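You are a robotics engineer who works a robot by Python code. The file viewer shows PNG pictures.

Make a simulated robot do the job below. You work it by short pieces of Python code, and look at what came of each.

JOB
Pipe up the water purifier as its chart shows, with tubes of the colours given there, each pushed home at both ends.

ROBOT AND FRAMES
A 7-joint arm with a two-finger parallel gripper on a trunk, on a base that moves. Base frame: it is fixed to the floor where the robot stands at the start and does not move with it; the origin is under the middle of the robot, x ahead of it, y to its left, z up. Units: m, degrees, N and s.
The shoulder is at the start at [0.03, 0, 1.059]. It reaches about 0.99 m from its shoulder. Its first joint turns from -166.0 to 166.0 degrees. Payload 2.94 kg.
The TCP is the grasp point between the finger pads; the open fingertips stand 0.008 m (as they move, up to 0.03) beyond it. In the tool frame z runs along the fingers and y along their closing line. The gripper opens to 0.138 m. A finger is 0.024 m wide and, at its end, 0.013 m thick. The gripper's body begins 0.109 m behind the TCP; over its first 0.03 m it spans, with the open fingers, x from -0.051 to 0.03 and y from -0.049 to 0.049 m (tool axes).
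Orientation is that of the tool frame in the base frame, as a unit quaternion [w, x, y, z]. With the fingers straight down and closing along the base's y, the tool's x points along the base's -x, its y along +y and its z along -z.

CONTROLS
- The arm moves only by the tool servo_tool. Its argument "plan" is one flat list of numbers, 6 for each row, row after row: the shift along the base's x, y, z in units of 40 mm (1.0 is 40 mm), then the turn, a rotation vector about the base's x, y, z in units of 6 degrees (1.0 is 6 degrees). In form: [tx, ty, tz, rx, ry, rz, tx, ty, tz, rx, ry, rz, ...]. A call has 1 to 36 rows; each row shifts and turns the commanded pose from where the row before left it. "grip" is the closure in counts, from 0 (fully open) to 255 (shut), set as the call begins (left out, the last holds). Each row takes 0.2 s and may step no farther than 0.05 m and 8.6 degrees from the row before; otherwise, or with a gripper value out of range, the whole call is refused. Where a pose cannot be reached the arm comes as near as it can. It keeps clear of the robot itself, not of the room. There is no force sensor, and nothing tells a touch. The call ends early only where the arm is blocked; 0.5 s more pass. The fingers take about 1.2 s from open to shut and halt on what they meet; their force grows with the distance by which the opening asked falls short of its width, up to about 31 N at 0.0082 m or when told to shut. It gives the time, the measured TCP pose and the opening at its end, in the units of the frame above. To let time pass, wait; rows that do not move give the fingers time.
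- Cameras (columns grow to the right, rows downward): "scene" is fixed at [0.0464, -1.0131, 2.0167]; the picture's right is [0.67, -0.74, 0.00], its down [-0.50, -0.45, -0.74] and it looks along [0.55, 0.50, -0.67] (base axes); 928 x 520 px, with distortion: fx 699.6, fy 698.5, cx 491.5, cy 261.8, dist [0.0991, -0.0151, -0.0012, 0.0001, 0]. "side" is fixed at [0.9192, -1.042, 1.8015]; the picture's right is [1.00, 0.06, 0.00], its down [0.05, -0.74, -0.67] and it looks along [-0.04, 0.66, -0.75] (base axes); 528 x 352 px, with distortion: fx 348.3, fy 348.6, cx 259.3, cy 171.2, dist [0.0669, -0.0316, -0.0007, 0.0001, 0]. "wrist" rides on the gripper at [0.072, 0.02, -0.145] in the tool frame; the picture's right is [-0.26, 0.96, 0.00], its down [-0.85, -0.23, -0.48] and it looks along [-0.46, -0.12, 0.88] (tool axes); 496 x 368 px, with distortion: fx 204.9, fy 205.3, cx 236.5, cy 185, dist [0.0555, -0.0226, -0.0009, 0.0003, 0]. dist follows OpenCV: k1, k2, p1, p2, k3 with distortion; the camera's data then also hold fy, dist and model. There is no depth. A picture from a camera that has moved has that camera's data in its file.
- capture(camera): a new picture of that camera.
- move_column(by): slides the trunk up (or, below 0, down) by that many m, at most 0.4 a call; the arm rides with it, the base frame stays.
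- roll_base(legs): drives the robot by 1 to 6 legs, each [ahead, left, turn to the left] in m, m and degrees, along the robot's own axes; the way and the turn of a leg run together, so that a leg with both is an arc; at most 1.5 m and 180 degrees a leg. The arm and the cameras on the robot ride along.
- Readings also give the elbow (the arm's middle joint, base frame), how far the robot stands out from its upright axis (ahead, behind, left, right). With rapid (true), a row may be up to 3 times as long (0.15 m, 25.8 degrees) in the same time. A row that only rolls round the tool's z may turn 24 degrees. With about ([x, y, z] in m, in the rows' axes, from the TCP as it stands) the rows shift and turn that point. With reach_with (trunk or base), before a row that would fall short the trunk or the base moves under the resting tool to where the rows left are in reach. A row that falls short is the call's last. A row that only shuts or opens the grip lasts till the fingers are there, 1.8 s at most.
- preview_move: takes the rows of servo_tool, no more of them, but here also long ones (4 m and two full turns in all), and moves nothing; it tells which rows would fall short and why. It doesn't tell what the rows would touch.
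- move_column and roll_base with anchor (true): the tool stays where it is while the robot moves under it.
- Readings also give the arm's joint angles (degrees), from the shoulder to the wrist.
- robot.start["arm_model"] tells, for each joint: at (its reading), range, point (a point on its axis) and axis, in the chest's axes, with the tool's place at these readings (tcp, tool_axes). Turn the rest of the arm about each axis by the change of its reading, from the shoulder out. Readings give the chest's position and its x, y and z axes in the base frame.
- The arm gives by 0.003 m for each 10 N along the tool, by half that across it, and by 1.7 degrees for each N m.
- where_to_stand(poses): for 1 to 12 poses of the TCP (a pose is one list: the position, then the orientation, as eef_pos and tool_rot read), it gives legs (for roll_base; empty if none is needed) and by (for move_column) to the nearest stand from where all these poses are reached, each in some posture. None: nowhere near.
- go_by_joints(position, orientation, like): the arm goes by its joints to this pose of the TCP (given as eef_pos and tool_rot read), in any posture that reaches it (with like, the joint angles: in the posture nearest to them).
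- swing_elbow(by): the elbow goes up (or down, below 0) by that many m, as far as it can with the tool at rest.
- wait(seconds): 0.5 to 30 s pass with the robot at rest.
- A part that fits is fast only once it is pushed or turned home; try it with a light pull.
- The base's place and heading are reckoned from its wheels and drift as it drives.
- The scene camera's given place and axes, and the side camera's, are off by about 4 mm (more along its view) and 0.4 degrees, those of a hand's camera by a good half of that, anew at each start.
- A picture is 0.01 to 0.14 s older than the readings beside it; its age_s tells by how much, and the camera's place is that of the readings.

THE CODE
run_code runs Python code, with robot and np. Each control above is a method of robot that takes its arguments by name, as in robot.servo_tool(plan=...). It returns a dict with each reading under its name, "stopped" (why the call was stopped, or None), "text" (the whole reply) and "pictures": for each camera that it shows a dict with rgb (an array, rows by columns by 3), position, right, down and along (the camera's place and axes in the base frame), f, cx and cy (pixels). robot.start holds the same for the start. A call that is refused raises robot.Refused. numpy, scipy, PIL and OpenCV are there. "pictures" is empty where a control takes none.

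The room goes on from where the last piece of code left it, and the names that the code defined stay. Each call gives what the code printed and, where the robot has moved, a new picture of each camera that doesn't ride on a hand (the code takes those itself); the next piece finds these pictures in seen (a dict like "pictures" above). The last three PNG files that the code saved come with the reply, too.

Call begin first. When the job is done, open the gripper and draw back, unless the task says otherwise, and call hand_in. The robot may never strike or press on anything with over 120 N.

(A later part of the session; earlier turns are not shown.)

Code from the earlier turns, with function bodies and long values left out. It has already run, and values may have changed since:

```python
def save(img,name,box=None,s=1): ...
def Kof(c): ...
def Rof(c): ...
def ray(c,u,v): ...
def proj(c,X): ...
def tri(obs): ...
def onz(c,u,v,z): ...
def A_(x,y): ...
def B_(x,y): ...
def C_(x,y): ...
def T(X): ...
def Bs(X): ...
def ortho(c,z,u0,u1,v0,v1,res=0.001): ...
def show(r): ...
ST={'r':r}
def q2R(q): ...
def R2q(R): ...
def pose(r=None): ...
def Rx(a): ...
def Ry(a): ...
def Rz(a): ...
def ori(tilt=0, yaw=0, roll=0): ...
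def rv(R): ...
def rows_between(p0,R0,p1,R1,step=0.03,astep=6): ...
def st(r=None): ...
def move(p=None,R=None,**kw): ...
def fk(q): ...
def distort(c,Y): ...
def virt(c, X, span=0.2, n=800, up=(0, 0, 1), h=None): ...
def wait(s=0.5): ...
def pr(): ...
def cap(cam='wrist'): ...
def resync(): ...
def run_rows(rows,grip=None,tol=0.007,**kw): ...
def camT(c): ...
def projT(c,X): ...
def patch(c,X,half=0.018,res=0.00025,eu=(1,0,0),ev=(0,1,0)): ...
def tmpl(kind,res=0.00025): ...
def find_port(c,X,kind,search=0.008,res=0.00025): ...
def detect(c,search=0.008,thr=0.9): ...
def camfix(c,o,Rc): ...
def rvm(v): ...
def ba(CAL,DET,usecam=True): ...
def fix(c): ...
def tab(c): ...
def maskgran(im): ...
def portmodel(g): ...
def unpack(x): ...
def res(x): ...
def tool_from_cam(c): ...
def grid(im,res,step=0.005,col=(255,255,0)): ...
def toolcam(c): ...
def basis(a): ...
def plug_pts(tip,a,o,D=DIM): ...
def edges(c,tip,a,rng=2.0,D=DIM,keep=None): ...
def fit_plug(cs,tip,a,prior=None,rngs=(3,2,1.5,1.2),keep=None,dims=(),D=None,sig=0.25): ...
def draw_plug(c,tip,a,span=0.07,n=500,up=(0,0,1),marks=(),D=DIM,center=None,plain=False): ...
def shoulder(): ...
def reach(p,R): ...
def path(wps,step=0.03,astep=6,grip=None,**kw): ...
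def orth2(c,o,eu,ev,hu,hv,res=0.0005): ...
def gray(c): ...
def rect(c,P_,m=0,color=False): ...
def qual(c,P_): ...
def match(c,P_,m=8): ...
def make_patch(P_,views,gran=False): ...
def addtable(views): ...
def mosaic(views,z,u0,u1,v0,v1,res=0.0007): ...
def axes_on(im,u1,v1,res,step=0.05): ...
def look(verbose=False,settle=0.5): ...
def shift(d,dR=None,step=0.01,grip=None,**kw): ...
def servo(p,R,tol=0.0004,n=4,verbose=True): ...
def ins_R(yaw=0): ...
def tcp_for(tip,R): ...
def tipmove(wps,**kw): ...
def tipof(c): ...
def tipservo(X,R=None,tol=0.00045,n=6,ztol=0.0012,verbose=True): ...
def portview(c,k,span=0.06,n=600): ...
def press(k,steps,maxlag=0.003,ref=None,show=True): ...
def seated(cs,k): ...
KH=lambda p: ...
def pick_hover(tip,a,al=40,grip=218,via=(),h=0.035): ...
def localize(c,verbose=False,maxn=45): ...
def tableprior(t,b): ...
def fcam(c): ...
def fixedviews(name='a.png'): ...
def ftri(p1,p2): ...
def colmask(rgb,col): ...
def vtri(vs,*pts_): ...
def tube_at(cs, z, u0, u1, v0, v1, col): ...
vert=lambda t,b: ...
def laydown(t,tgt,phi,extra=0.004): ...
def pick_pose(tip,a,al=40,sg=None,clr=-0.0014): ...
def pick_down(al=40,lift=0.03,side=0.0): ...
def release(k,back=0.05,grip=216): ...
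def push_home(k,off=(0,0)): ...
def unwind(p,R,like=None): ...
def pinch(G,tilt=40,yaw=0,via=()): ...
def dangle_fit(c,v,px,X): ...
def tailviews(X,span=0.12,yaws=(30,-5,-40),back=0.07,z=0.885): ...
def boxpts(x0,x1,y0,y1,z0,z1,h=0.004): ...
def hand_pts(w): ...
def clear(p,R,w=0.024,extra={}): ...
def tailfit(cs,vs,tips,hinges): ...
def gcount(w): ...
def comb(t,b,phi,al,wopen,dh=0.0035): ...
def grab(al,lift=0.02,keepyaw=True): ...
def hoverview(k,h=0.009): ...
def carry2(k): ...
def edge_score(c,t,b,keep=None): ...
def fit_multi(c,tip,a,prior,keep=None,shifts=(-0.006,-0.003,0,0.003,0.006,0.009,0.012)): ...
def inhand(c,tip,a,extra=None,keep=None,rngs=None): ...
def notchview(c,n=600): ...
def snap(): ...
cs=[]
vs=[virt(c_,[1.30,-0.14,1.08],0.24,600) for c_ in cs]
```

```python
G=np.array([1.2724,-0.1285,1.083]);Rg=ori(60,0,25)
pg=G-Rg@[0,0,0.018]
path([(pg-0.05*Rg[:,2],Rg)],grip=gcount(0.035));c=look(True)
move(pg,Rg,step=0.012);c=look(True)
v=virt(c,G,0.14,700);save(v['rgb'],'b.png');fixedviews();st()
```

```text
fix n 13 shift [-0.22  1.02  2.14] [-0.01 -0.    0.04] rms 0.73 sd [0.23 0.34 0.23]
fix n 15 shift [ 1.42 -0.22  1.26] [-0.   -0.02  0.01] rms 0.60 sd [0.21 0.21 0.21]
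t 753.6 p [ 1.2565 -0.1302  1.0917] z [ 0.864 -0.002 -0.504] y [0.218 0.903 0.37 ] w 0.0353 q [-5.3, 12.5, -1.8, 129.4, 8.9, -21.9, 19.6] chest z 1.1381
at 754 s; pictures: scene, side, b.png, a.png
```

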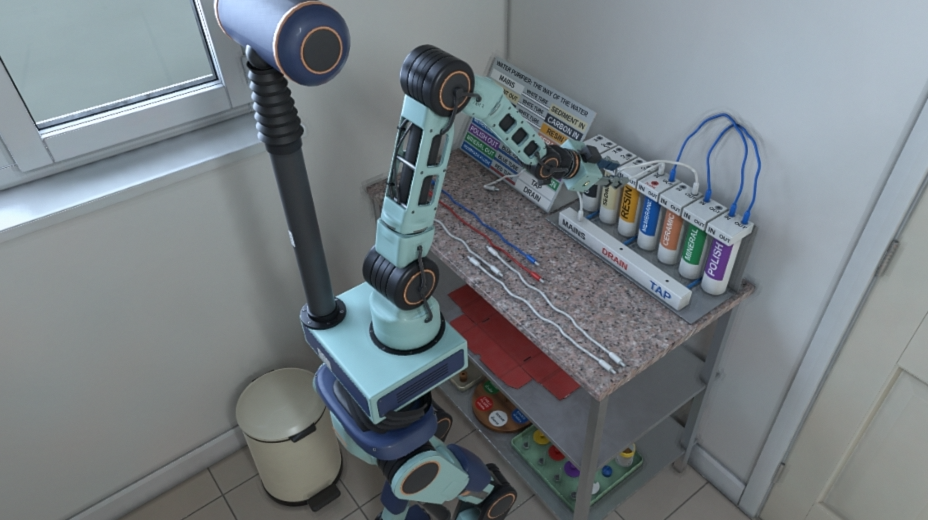

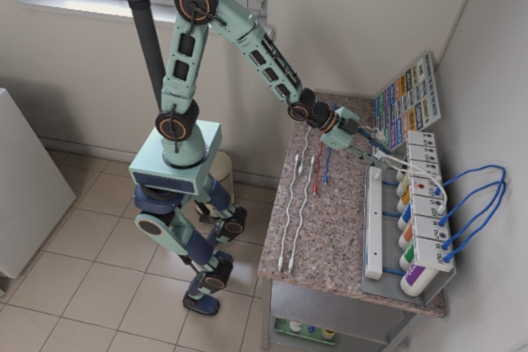

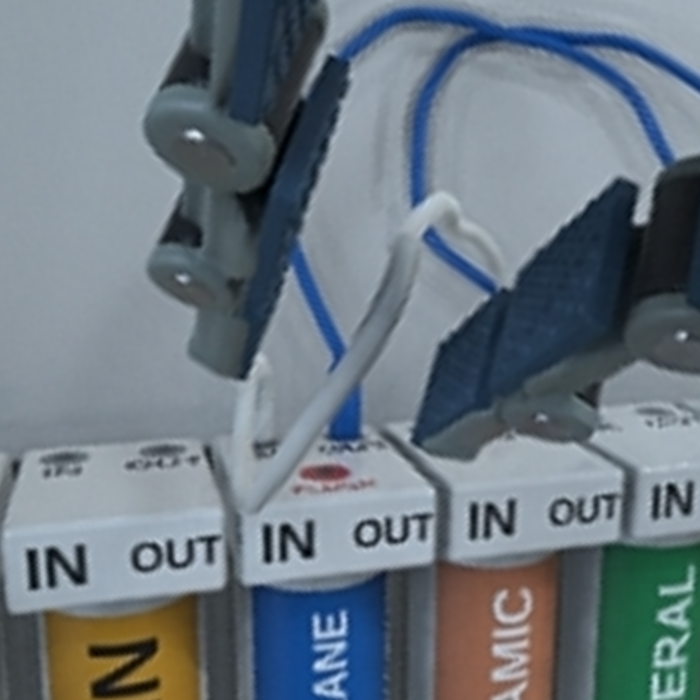

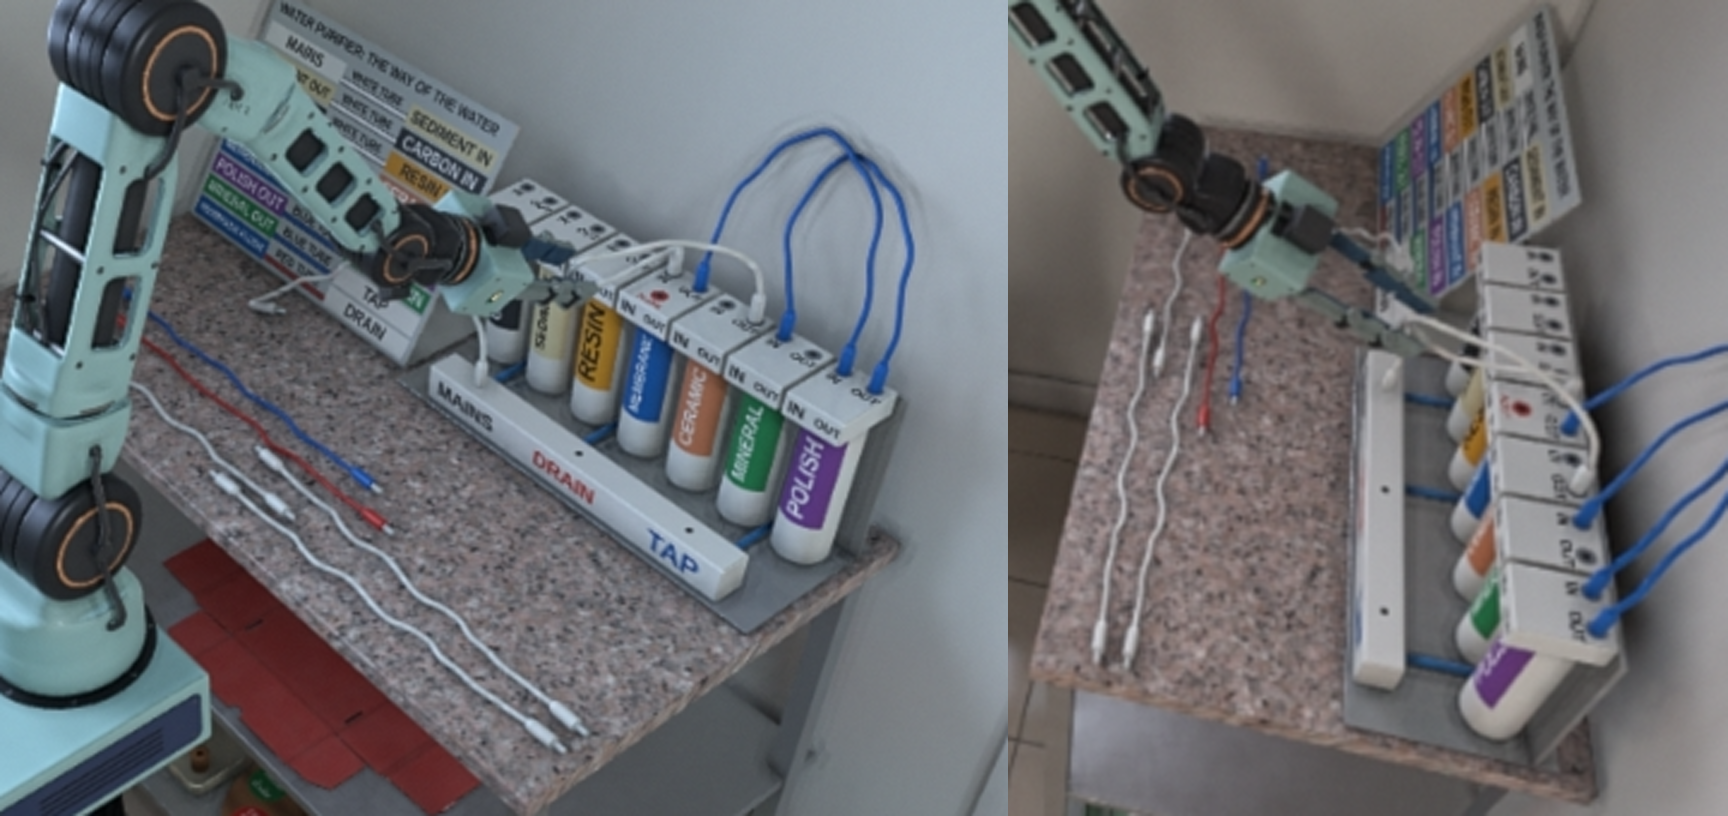

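```python
run_rows([[0]*6]*3,grip=248);print(ST['r']['gripper_width'])
assert ST['r']['gripper_width']>0.0043
def gp(G,R,d=0.018): return (np.array(G)-R@[0,0,d],R)
def arc(th,r,v): return [1.428+r*np.cos(np.radians(th)),v,1.049+r*np.sin(np.radians(th))]
ims=[];sv=[]
c=look();ims.append(virt(c,c['p']+c['R']@[0,0,0.06],0.3,600)['rgb'])
path([gp(arc(150,0.152,-0.135),ori(63,0,35)),gp(arc(130,0.15,-0.14),ori(68,0,48))],step=0.015,astep=4)
c=look();ims.append(virt(c,c['p']+c['R']@[0,0,0.06],0.3,600)['rgb'])
path([gp(arc(108,0.15,-0.14),ori(74,0,60))],step=0.015,astep=4)
c=look();ims.append(virt(c,c['p']+c['R']@[0,0,0.03]-[0,0,0.04],0.3,600)['rgb'])
save(np.hstack(ims),'b.png');fixedviews();st()
```

```text
0.0058
t 761.5 p [ 1.3636 -0.1417  1.1969] z [ 0.961 -0.005 -0.277] y [0.242 0.499 0.832] w 0.0058 q [5.0, 18.2, 7.5, 111.8, 8.2, -24.2, 51.2] chest z 1.1381
at 763 s; pictures: scene, side, b.png, a.png
```

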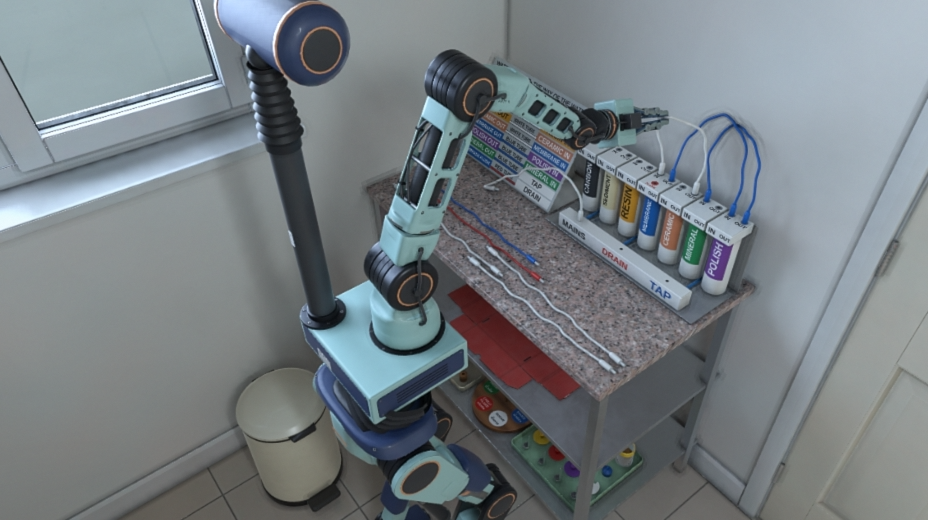

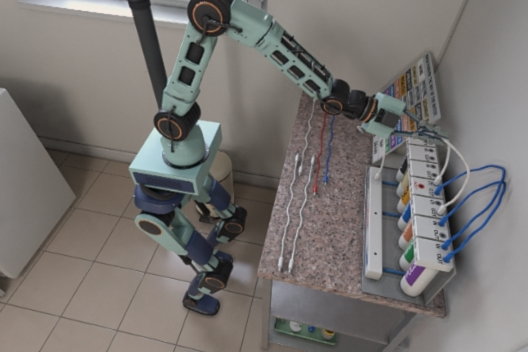

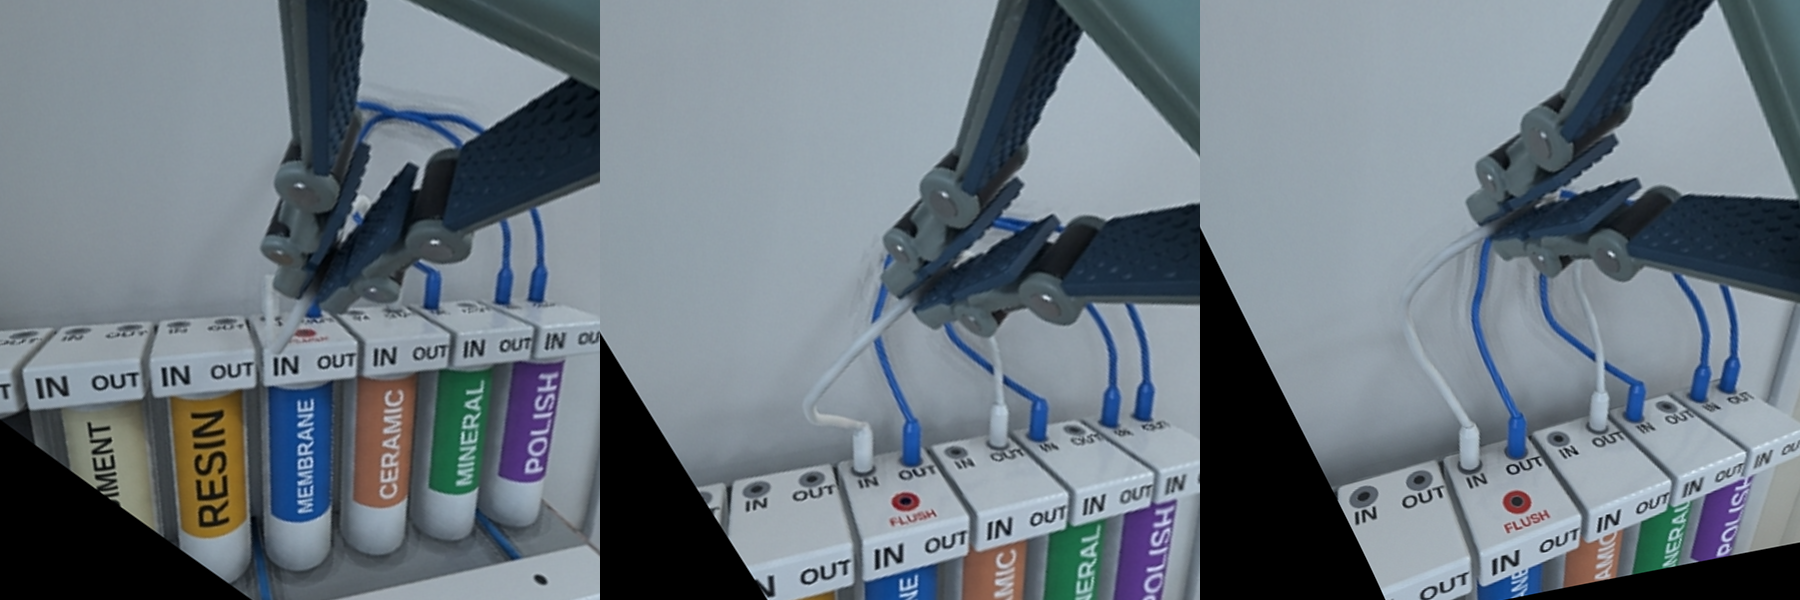

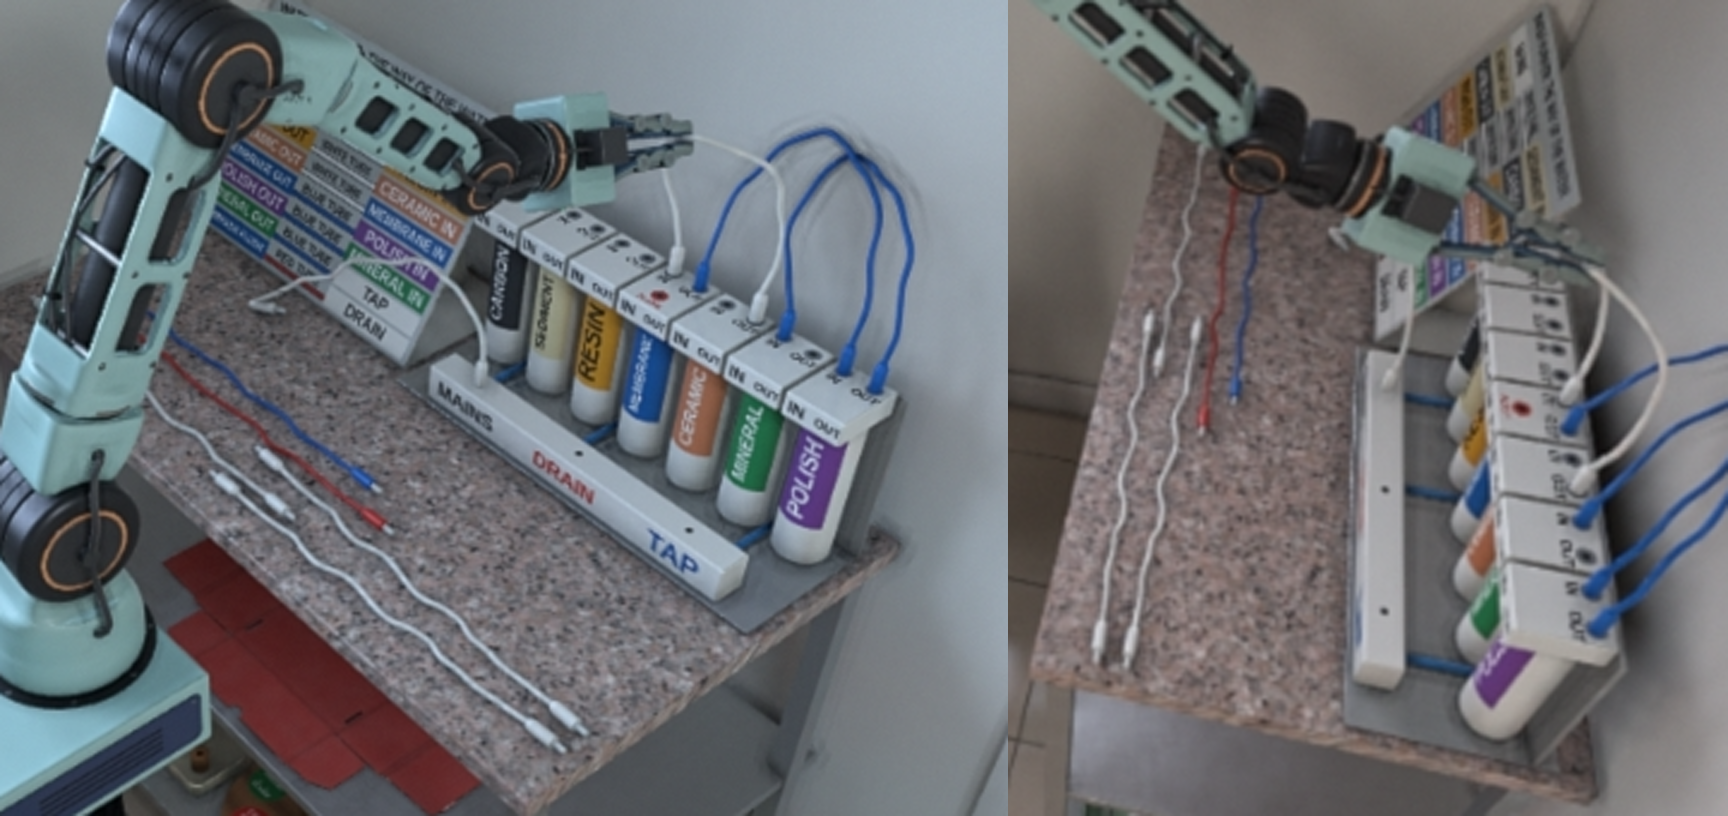

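```python
ims=[]
path([gp(arc(88,0.152,-0.14),ori(78,0,65)),gp([1.481,-0.14,1.194],ori(80,0,65))],step=0.012,astep=4)
c=look(True);ims.append(virt(c,c['p']+c['R']@[0,0,0.0]-[0,0,0.04],0.3,600)['rgb'])
run_rows([[0]*6]*3,grip=gcount(0.018));c=look();ims.append(virt(c,c['p']+c['R']@[0,0,0.0]-[0,0,0.04],0.3,600)['rgb'])
shift([-0.03,0,0.003]);c=look();ims.append(virt(c,c['p']+c['R']@[0,0,0.03]-[0,0,0.04],0.3,600)['rgb'])
save(np.hstack(ims),'b.png');fixedviews();st()
```

```text
fix n 0 shift [0. 0. 0.] [0. 0. 0.] rms 0.00 sd [0.7 0.7 0.7]
t 772.6 p [ 1.4316 -0.1415  1.2   ] z [ 0.985  0.001 -0.172] y [0.155 0.419 0.895] w 0.018 q [6.5, 28.8, 9.8, 100.2, 6.9, -29.2, 55.0] chest z 1.1381
at 773 s; pictures: scene, side, b.png, a.png
```

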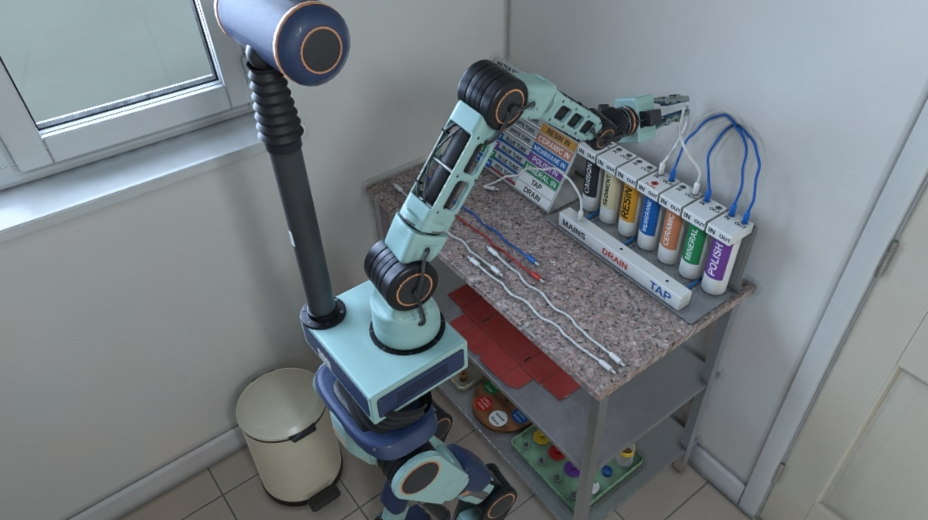

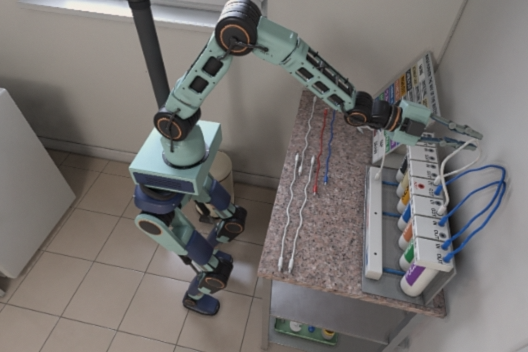

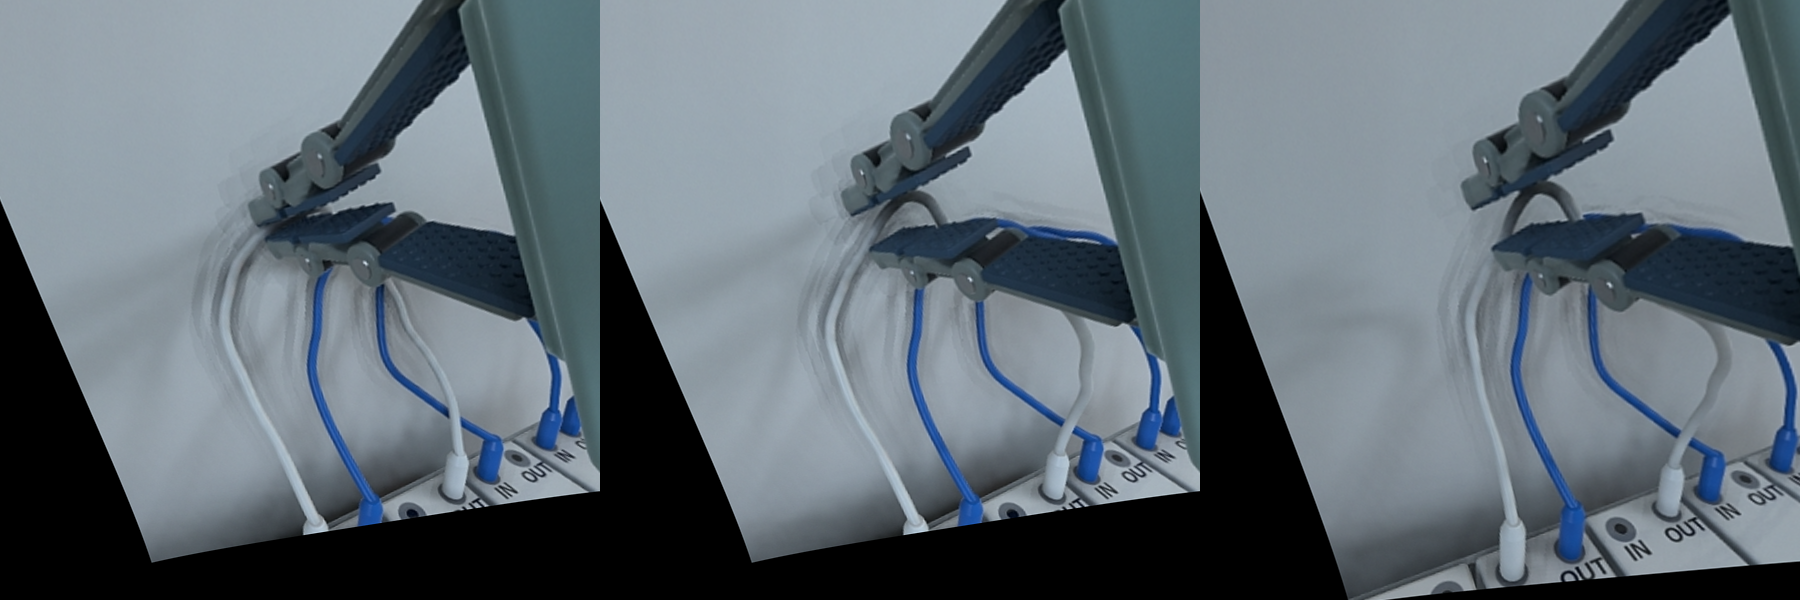

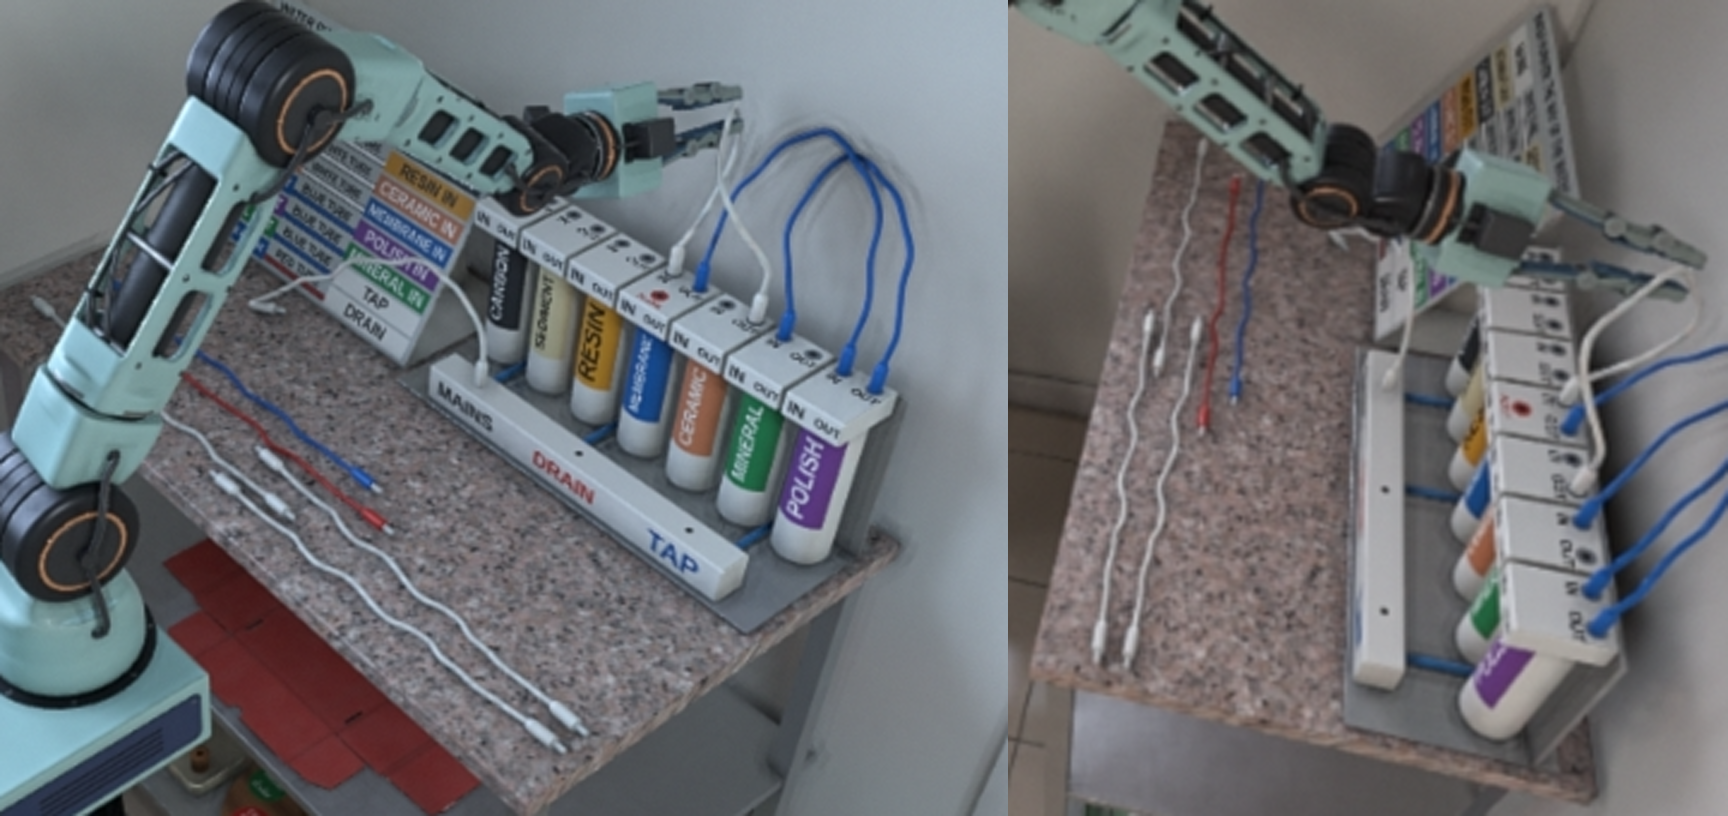

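```python
ims=[]
for d in ([-0.012,0,-0.002],[-0.015,0,-0.001],[-0.02,0,0]):
    shift(d,step=0.006);c=look();ims.append(virt(c,[1.45,-0.16,1.15],0.3,600)['rgb'])
save(np.hstack(ims),'b.png');fixedviews();st()
```

```text
t 777.5 p [ 1.3851 -0.1421  1.1966] z [ 0.985 -0.002 -0.174] y [0.159 0.418 0.895] w 0.018 q [7.6, 23.1, 10.7, 110.4, 6.0, -33.5, 56.6] chest z 1.1381
at 778 s; pictures: scene, side, b.png, a.png
```

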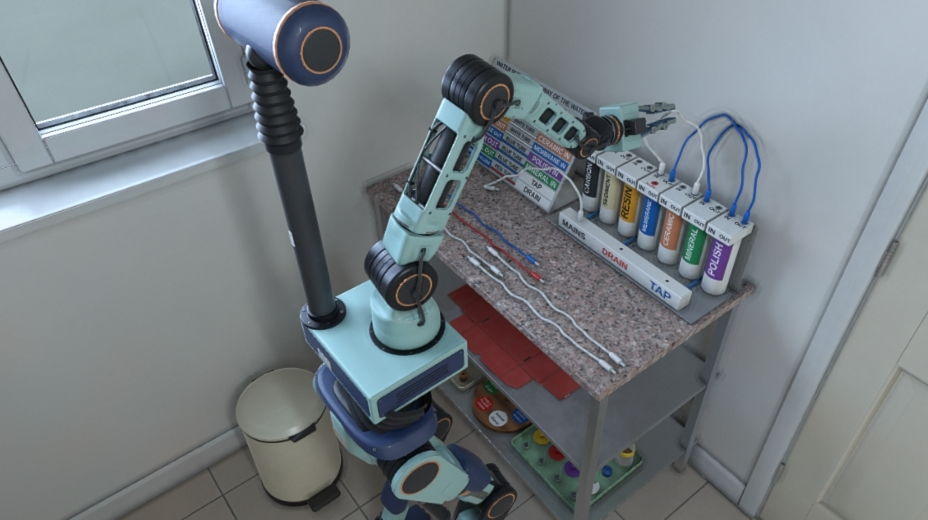

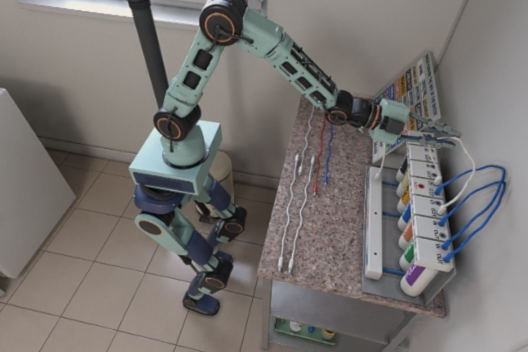

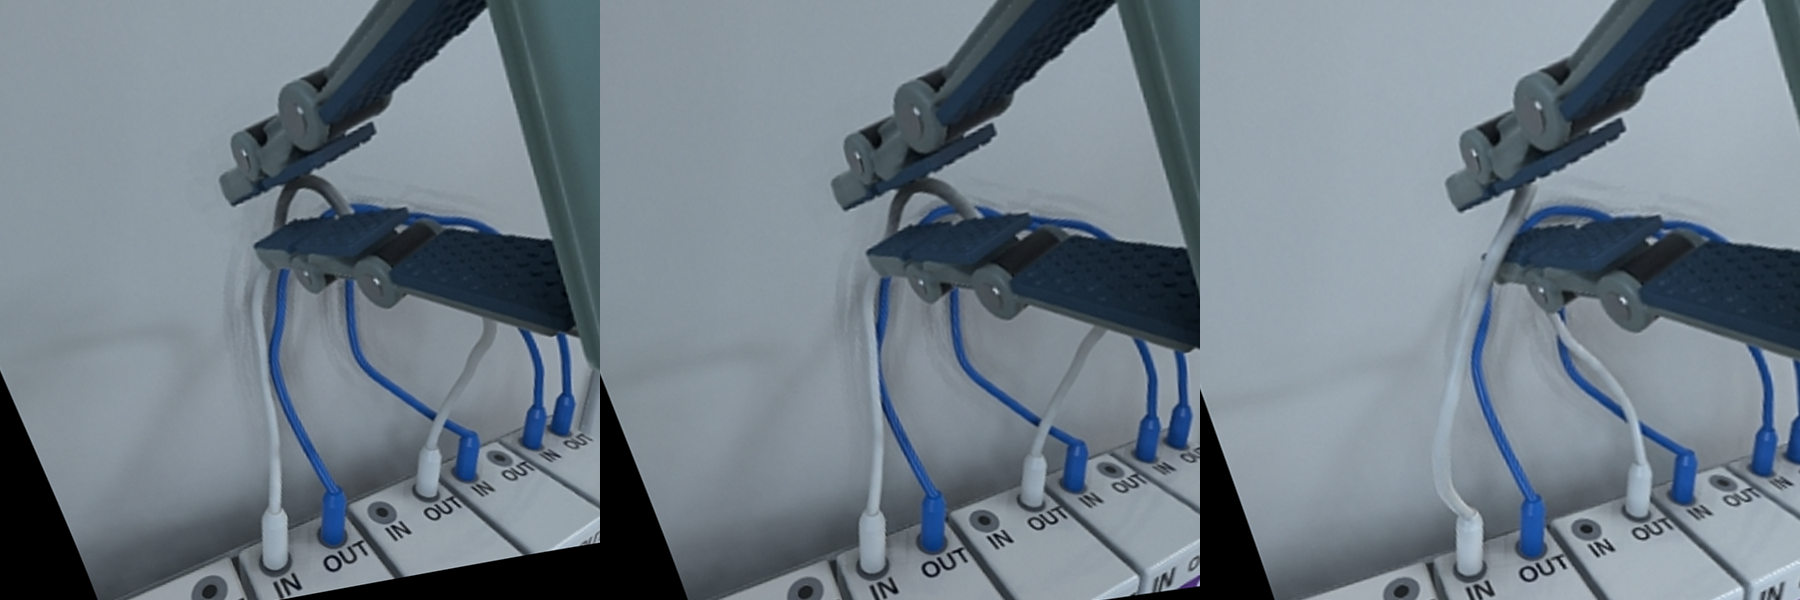

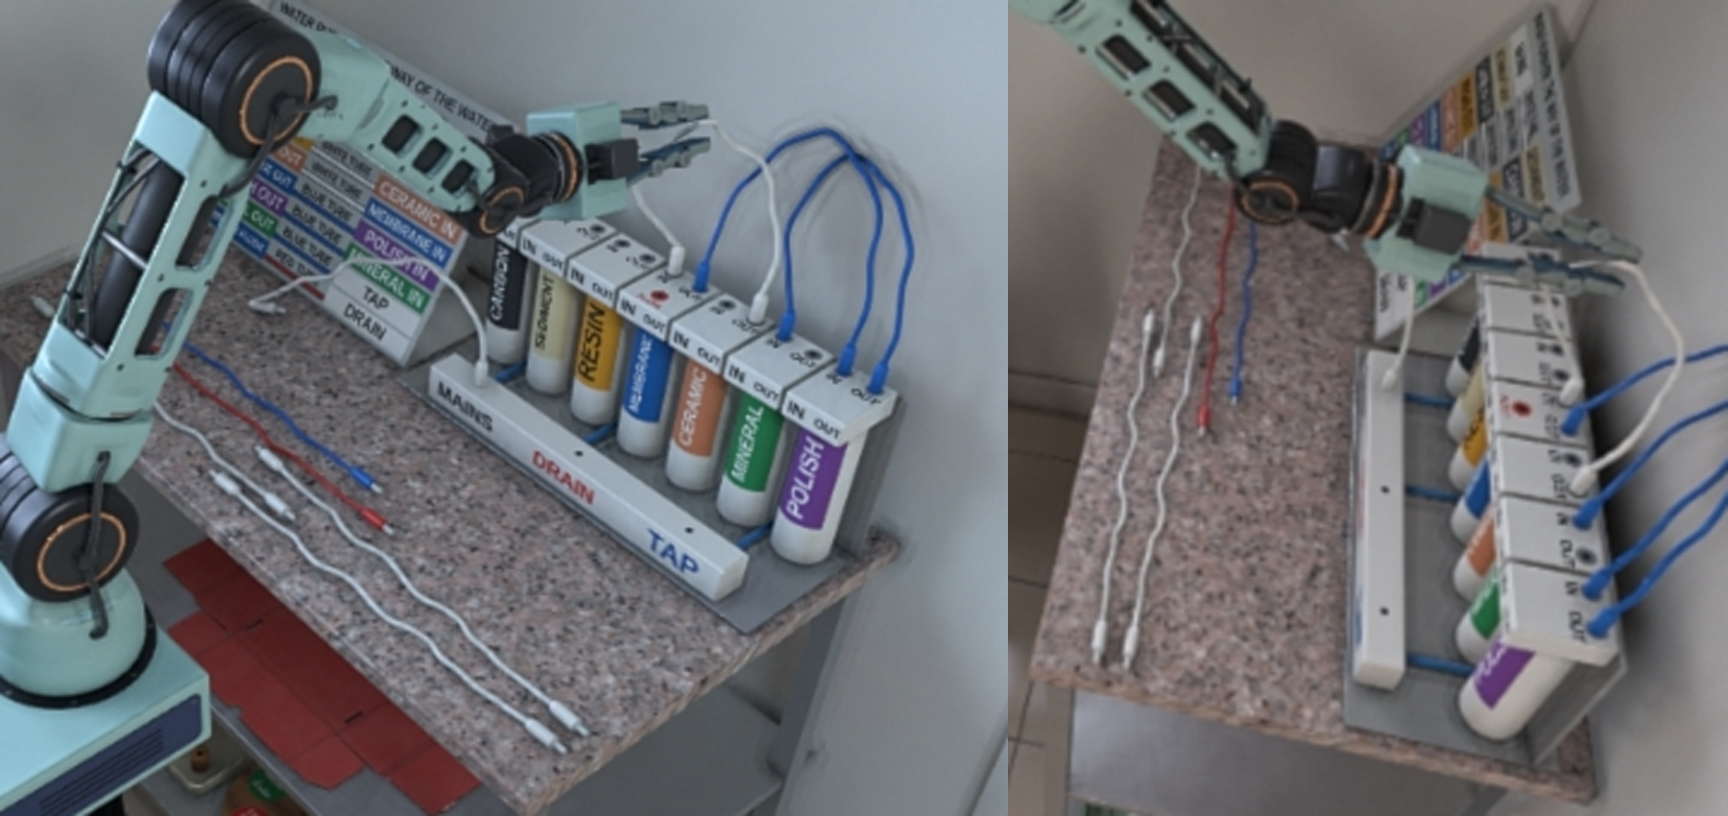

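```python
run_rows([[0]*6]*3,grip=248);print(ST['r']['gripper_width'])
ims=[];c=look();ims.append(virt(c,[1.45,-0.16,1.15],0.3,600)['rgb'])
assert ST['r']['gripper_width']>0.0043
path([gp([1.45,-0.145,1.203],ori(80,0,65)),gp([1.481,-0.145,1.197],ori(80,0,65))],step=0.01)
c=look();ims.append(virt(c,[1.45,-0.16,1.15],0.25,600)['rgb']);fixedviews('c.png')
save(np.hstack(ims),'b.png');st()
```

```text
0.0056
t 782.2 p [ 1.4621 -0.1457  1.1997] z [ 0.985 -0.004 -0.172] y [0.158 0.42  0.893] w 0.0056 q [6.6, 33.0, 9.7, 93.2, 6.7, -26.3, 54.3] chest z 1.1381
at 782 s; pictures: scene, side, c.png, b.png
```

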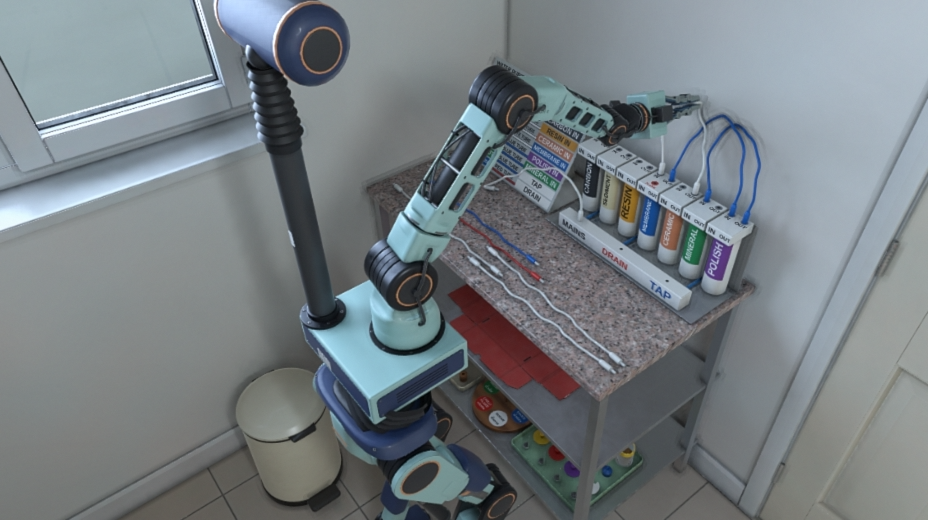

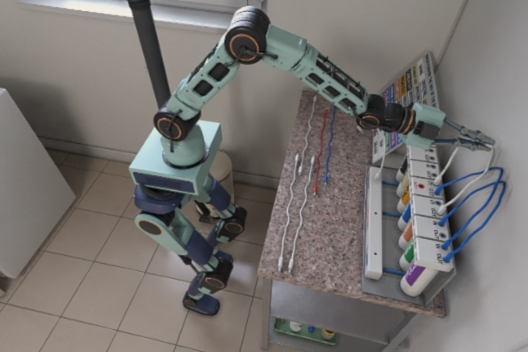

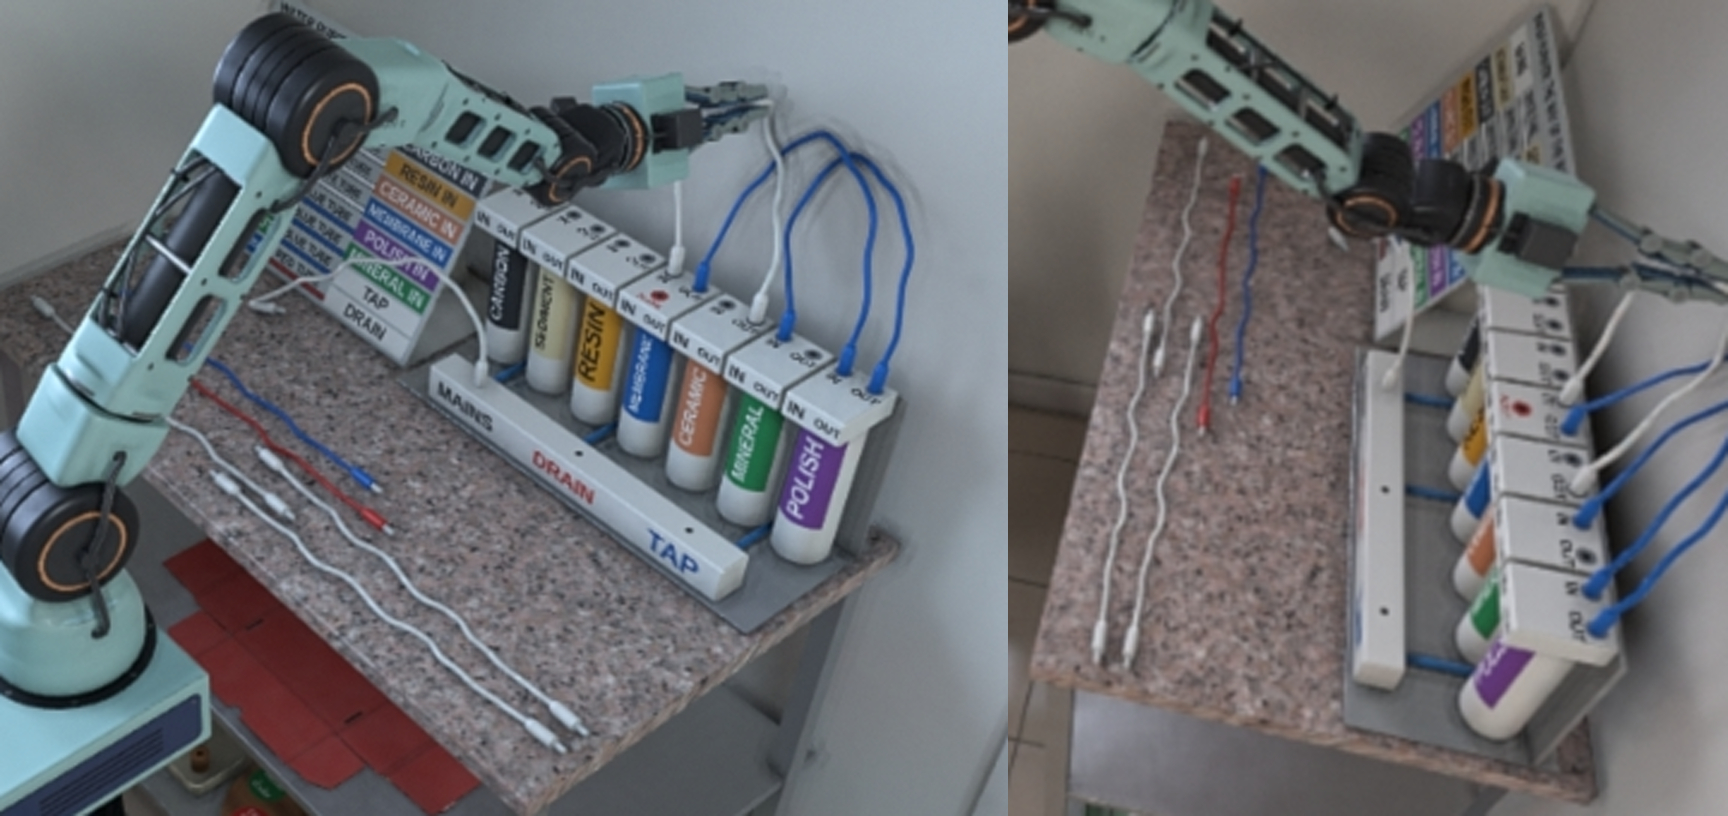

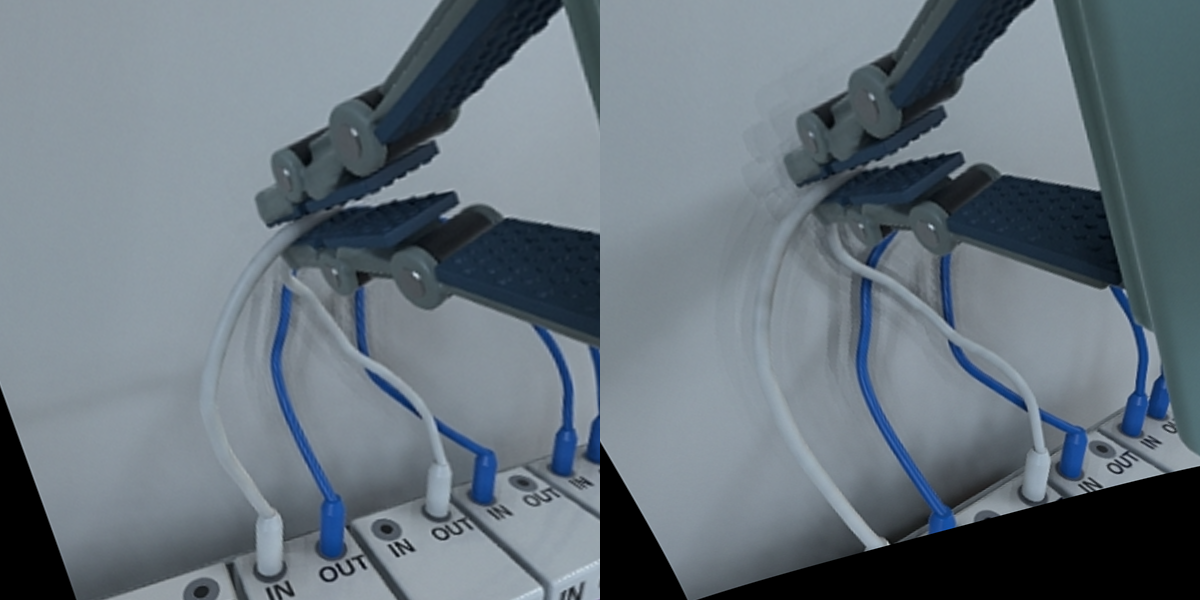

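```python
ims=[]
path([gp([1.479,-0.145,1.20],ori(80,-18,70)),gp([1.478,-0.148,1.203],ori(80,-32,75))],step=0.01,astep=4)
c=look();ims.append(virt(c,[1.45,-0.16,1.15],0.25,600)['rgb'])
run_rows([[0]*6]*3,grip=gcount(0.025));run_rows([[0]*6]*3,grip=gcount(0.06))
c=look();ims.append(virt(c,[1.45,-0.16,1.15],0.25,600)['rgb']);fixedviews('c.png')
save(np.hstack(ims),'b.png');st()
```

```text
t 787.5 p [ 1.4614 -0.1392  1.207 ] z [ 0.836 -0.52  -0.175] y [0.277 0.125 0.953] w 0.0602 q [-20.6, 41.5, -8.8, 76.5, 82.0, -44.2, 14.8] chest z 1.1379
at 788 s; pictures: scene, side, c.png, b.png
```

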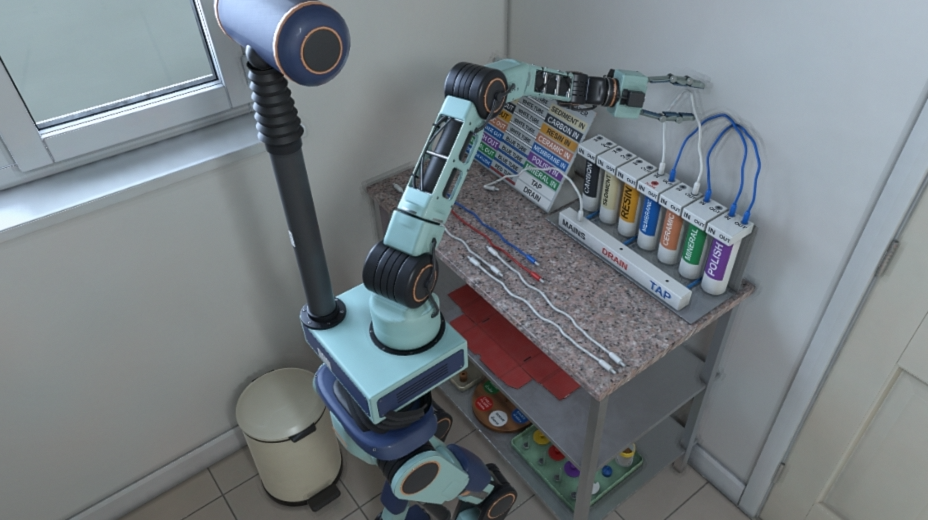

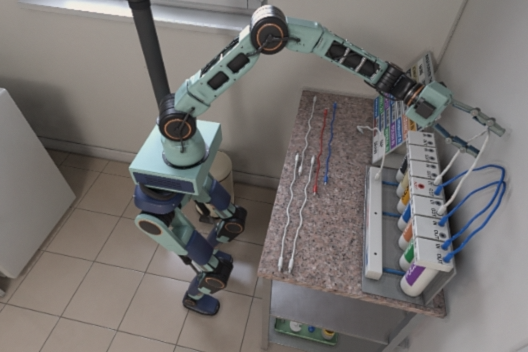

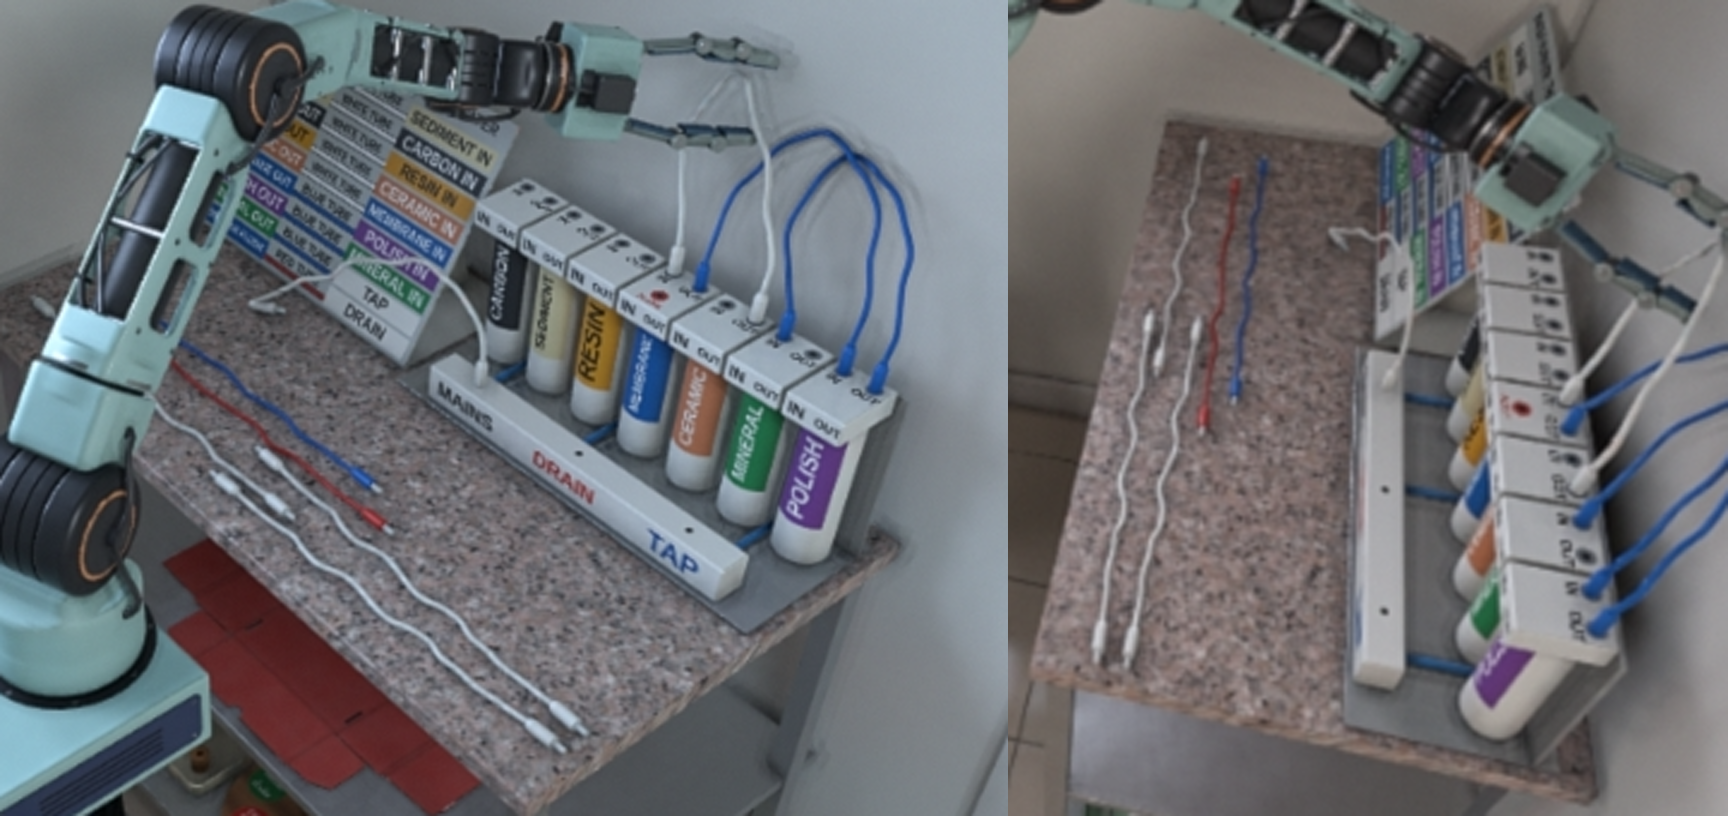

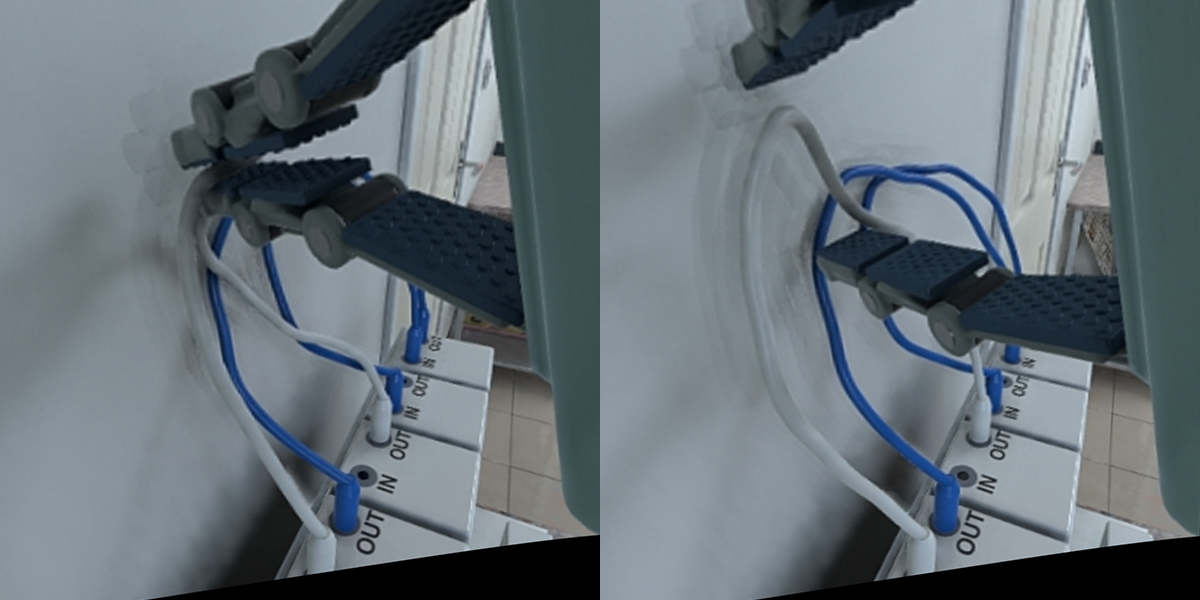

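```python
ims=[]
for d in (0.02,0.03,0.05):
    shift(-d*np.array([0.85,-0.52,0.0]),step=0.008);c=look();ims.append(virt(c,[1.45,-0.16,1.14],0.3,600)['rgb'])
save(np.hstack(ims),'b.png');wait(2);fixedviews();st()
```

```text
t 795.2 p [ 1.378  -0.0893  1.2049] z [ 0.836 -0.522 -0.171] y [0.276 0.129 0.953] w 0.0607 q [-28.3, 32.3, -7.5, 93.2, 79.4, -53.1, 22.2] chest z 1.1388
at 795 s; pictures: scene, side, b.png, a.png
```

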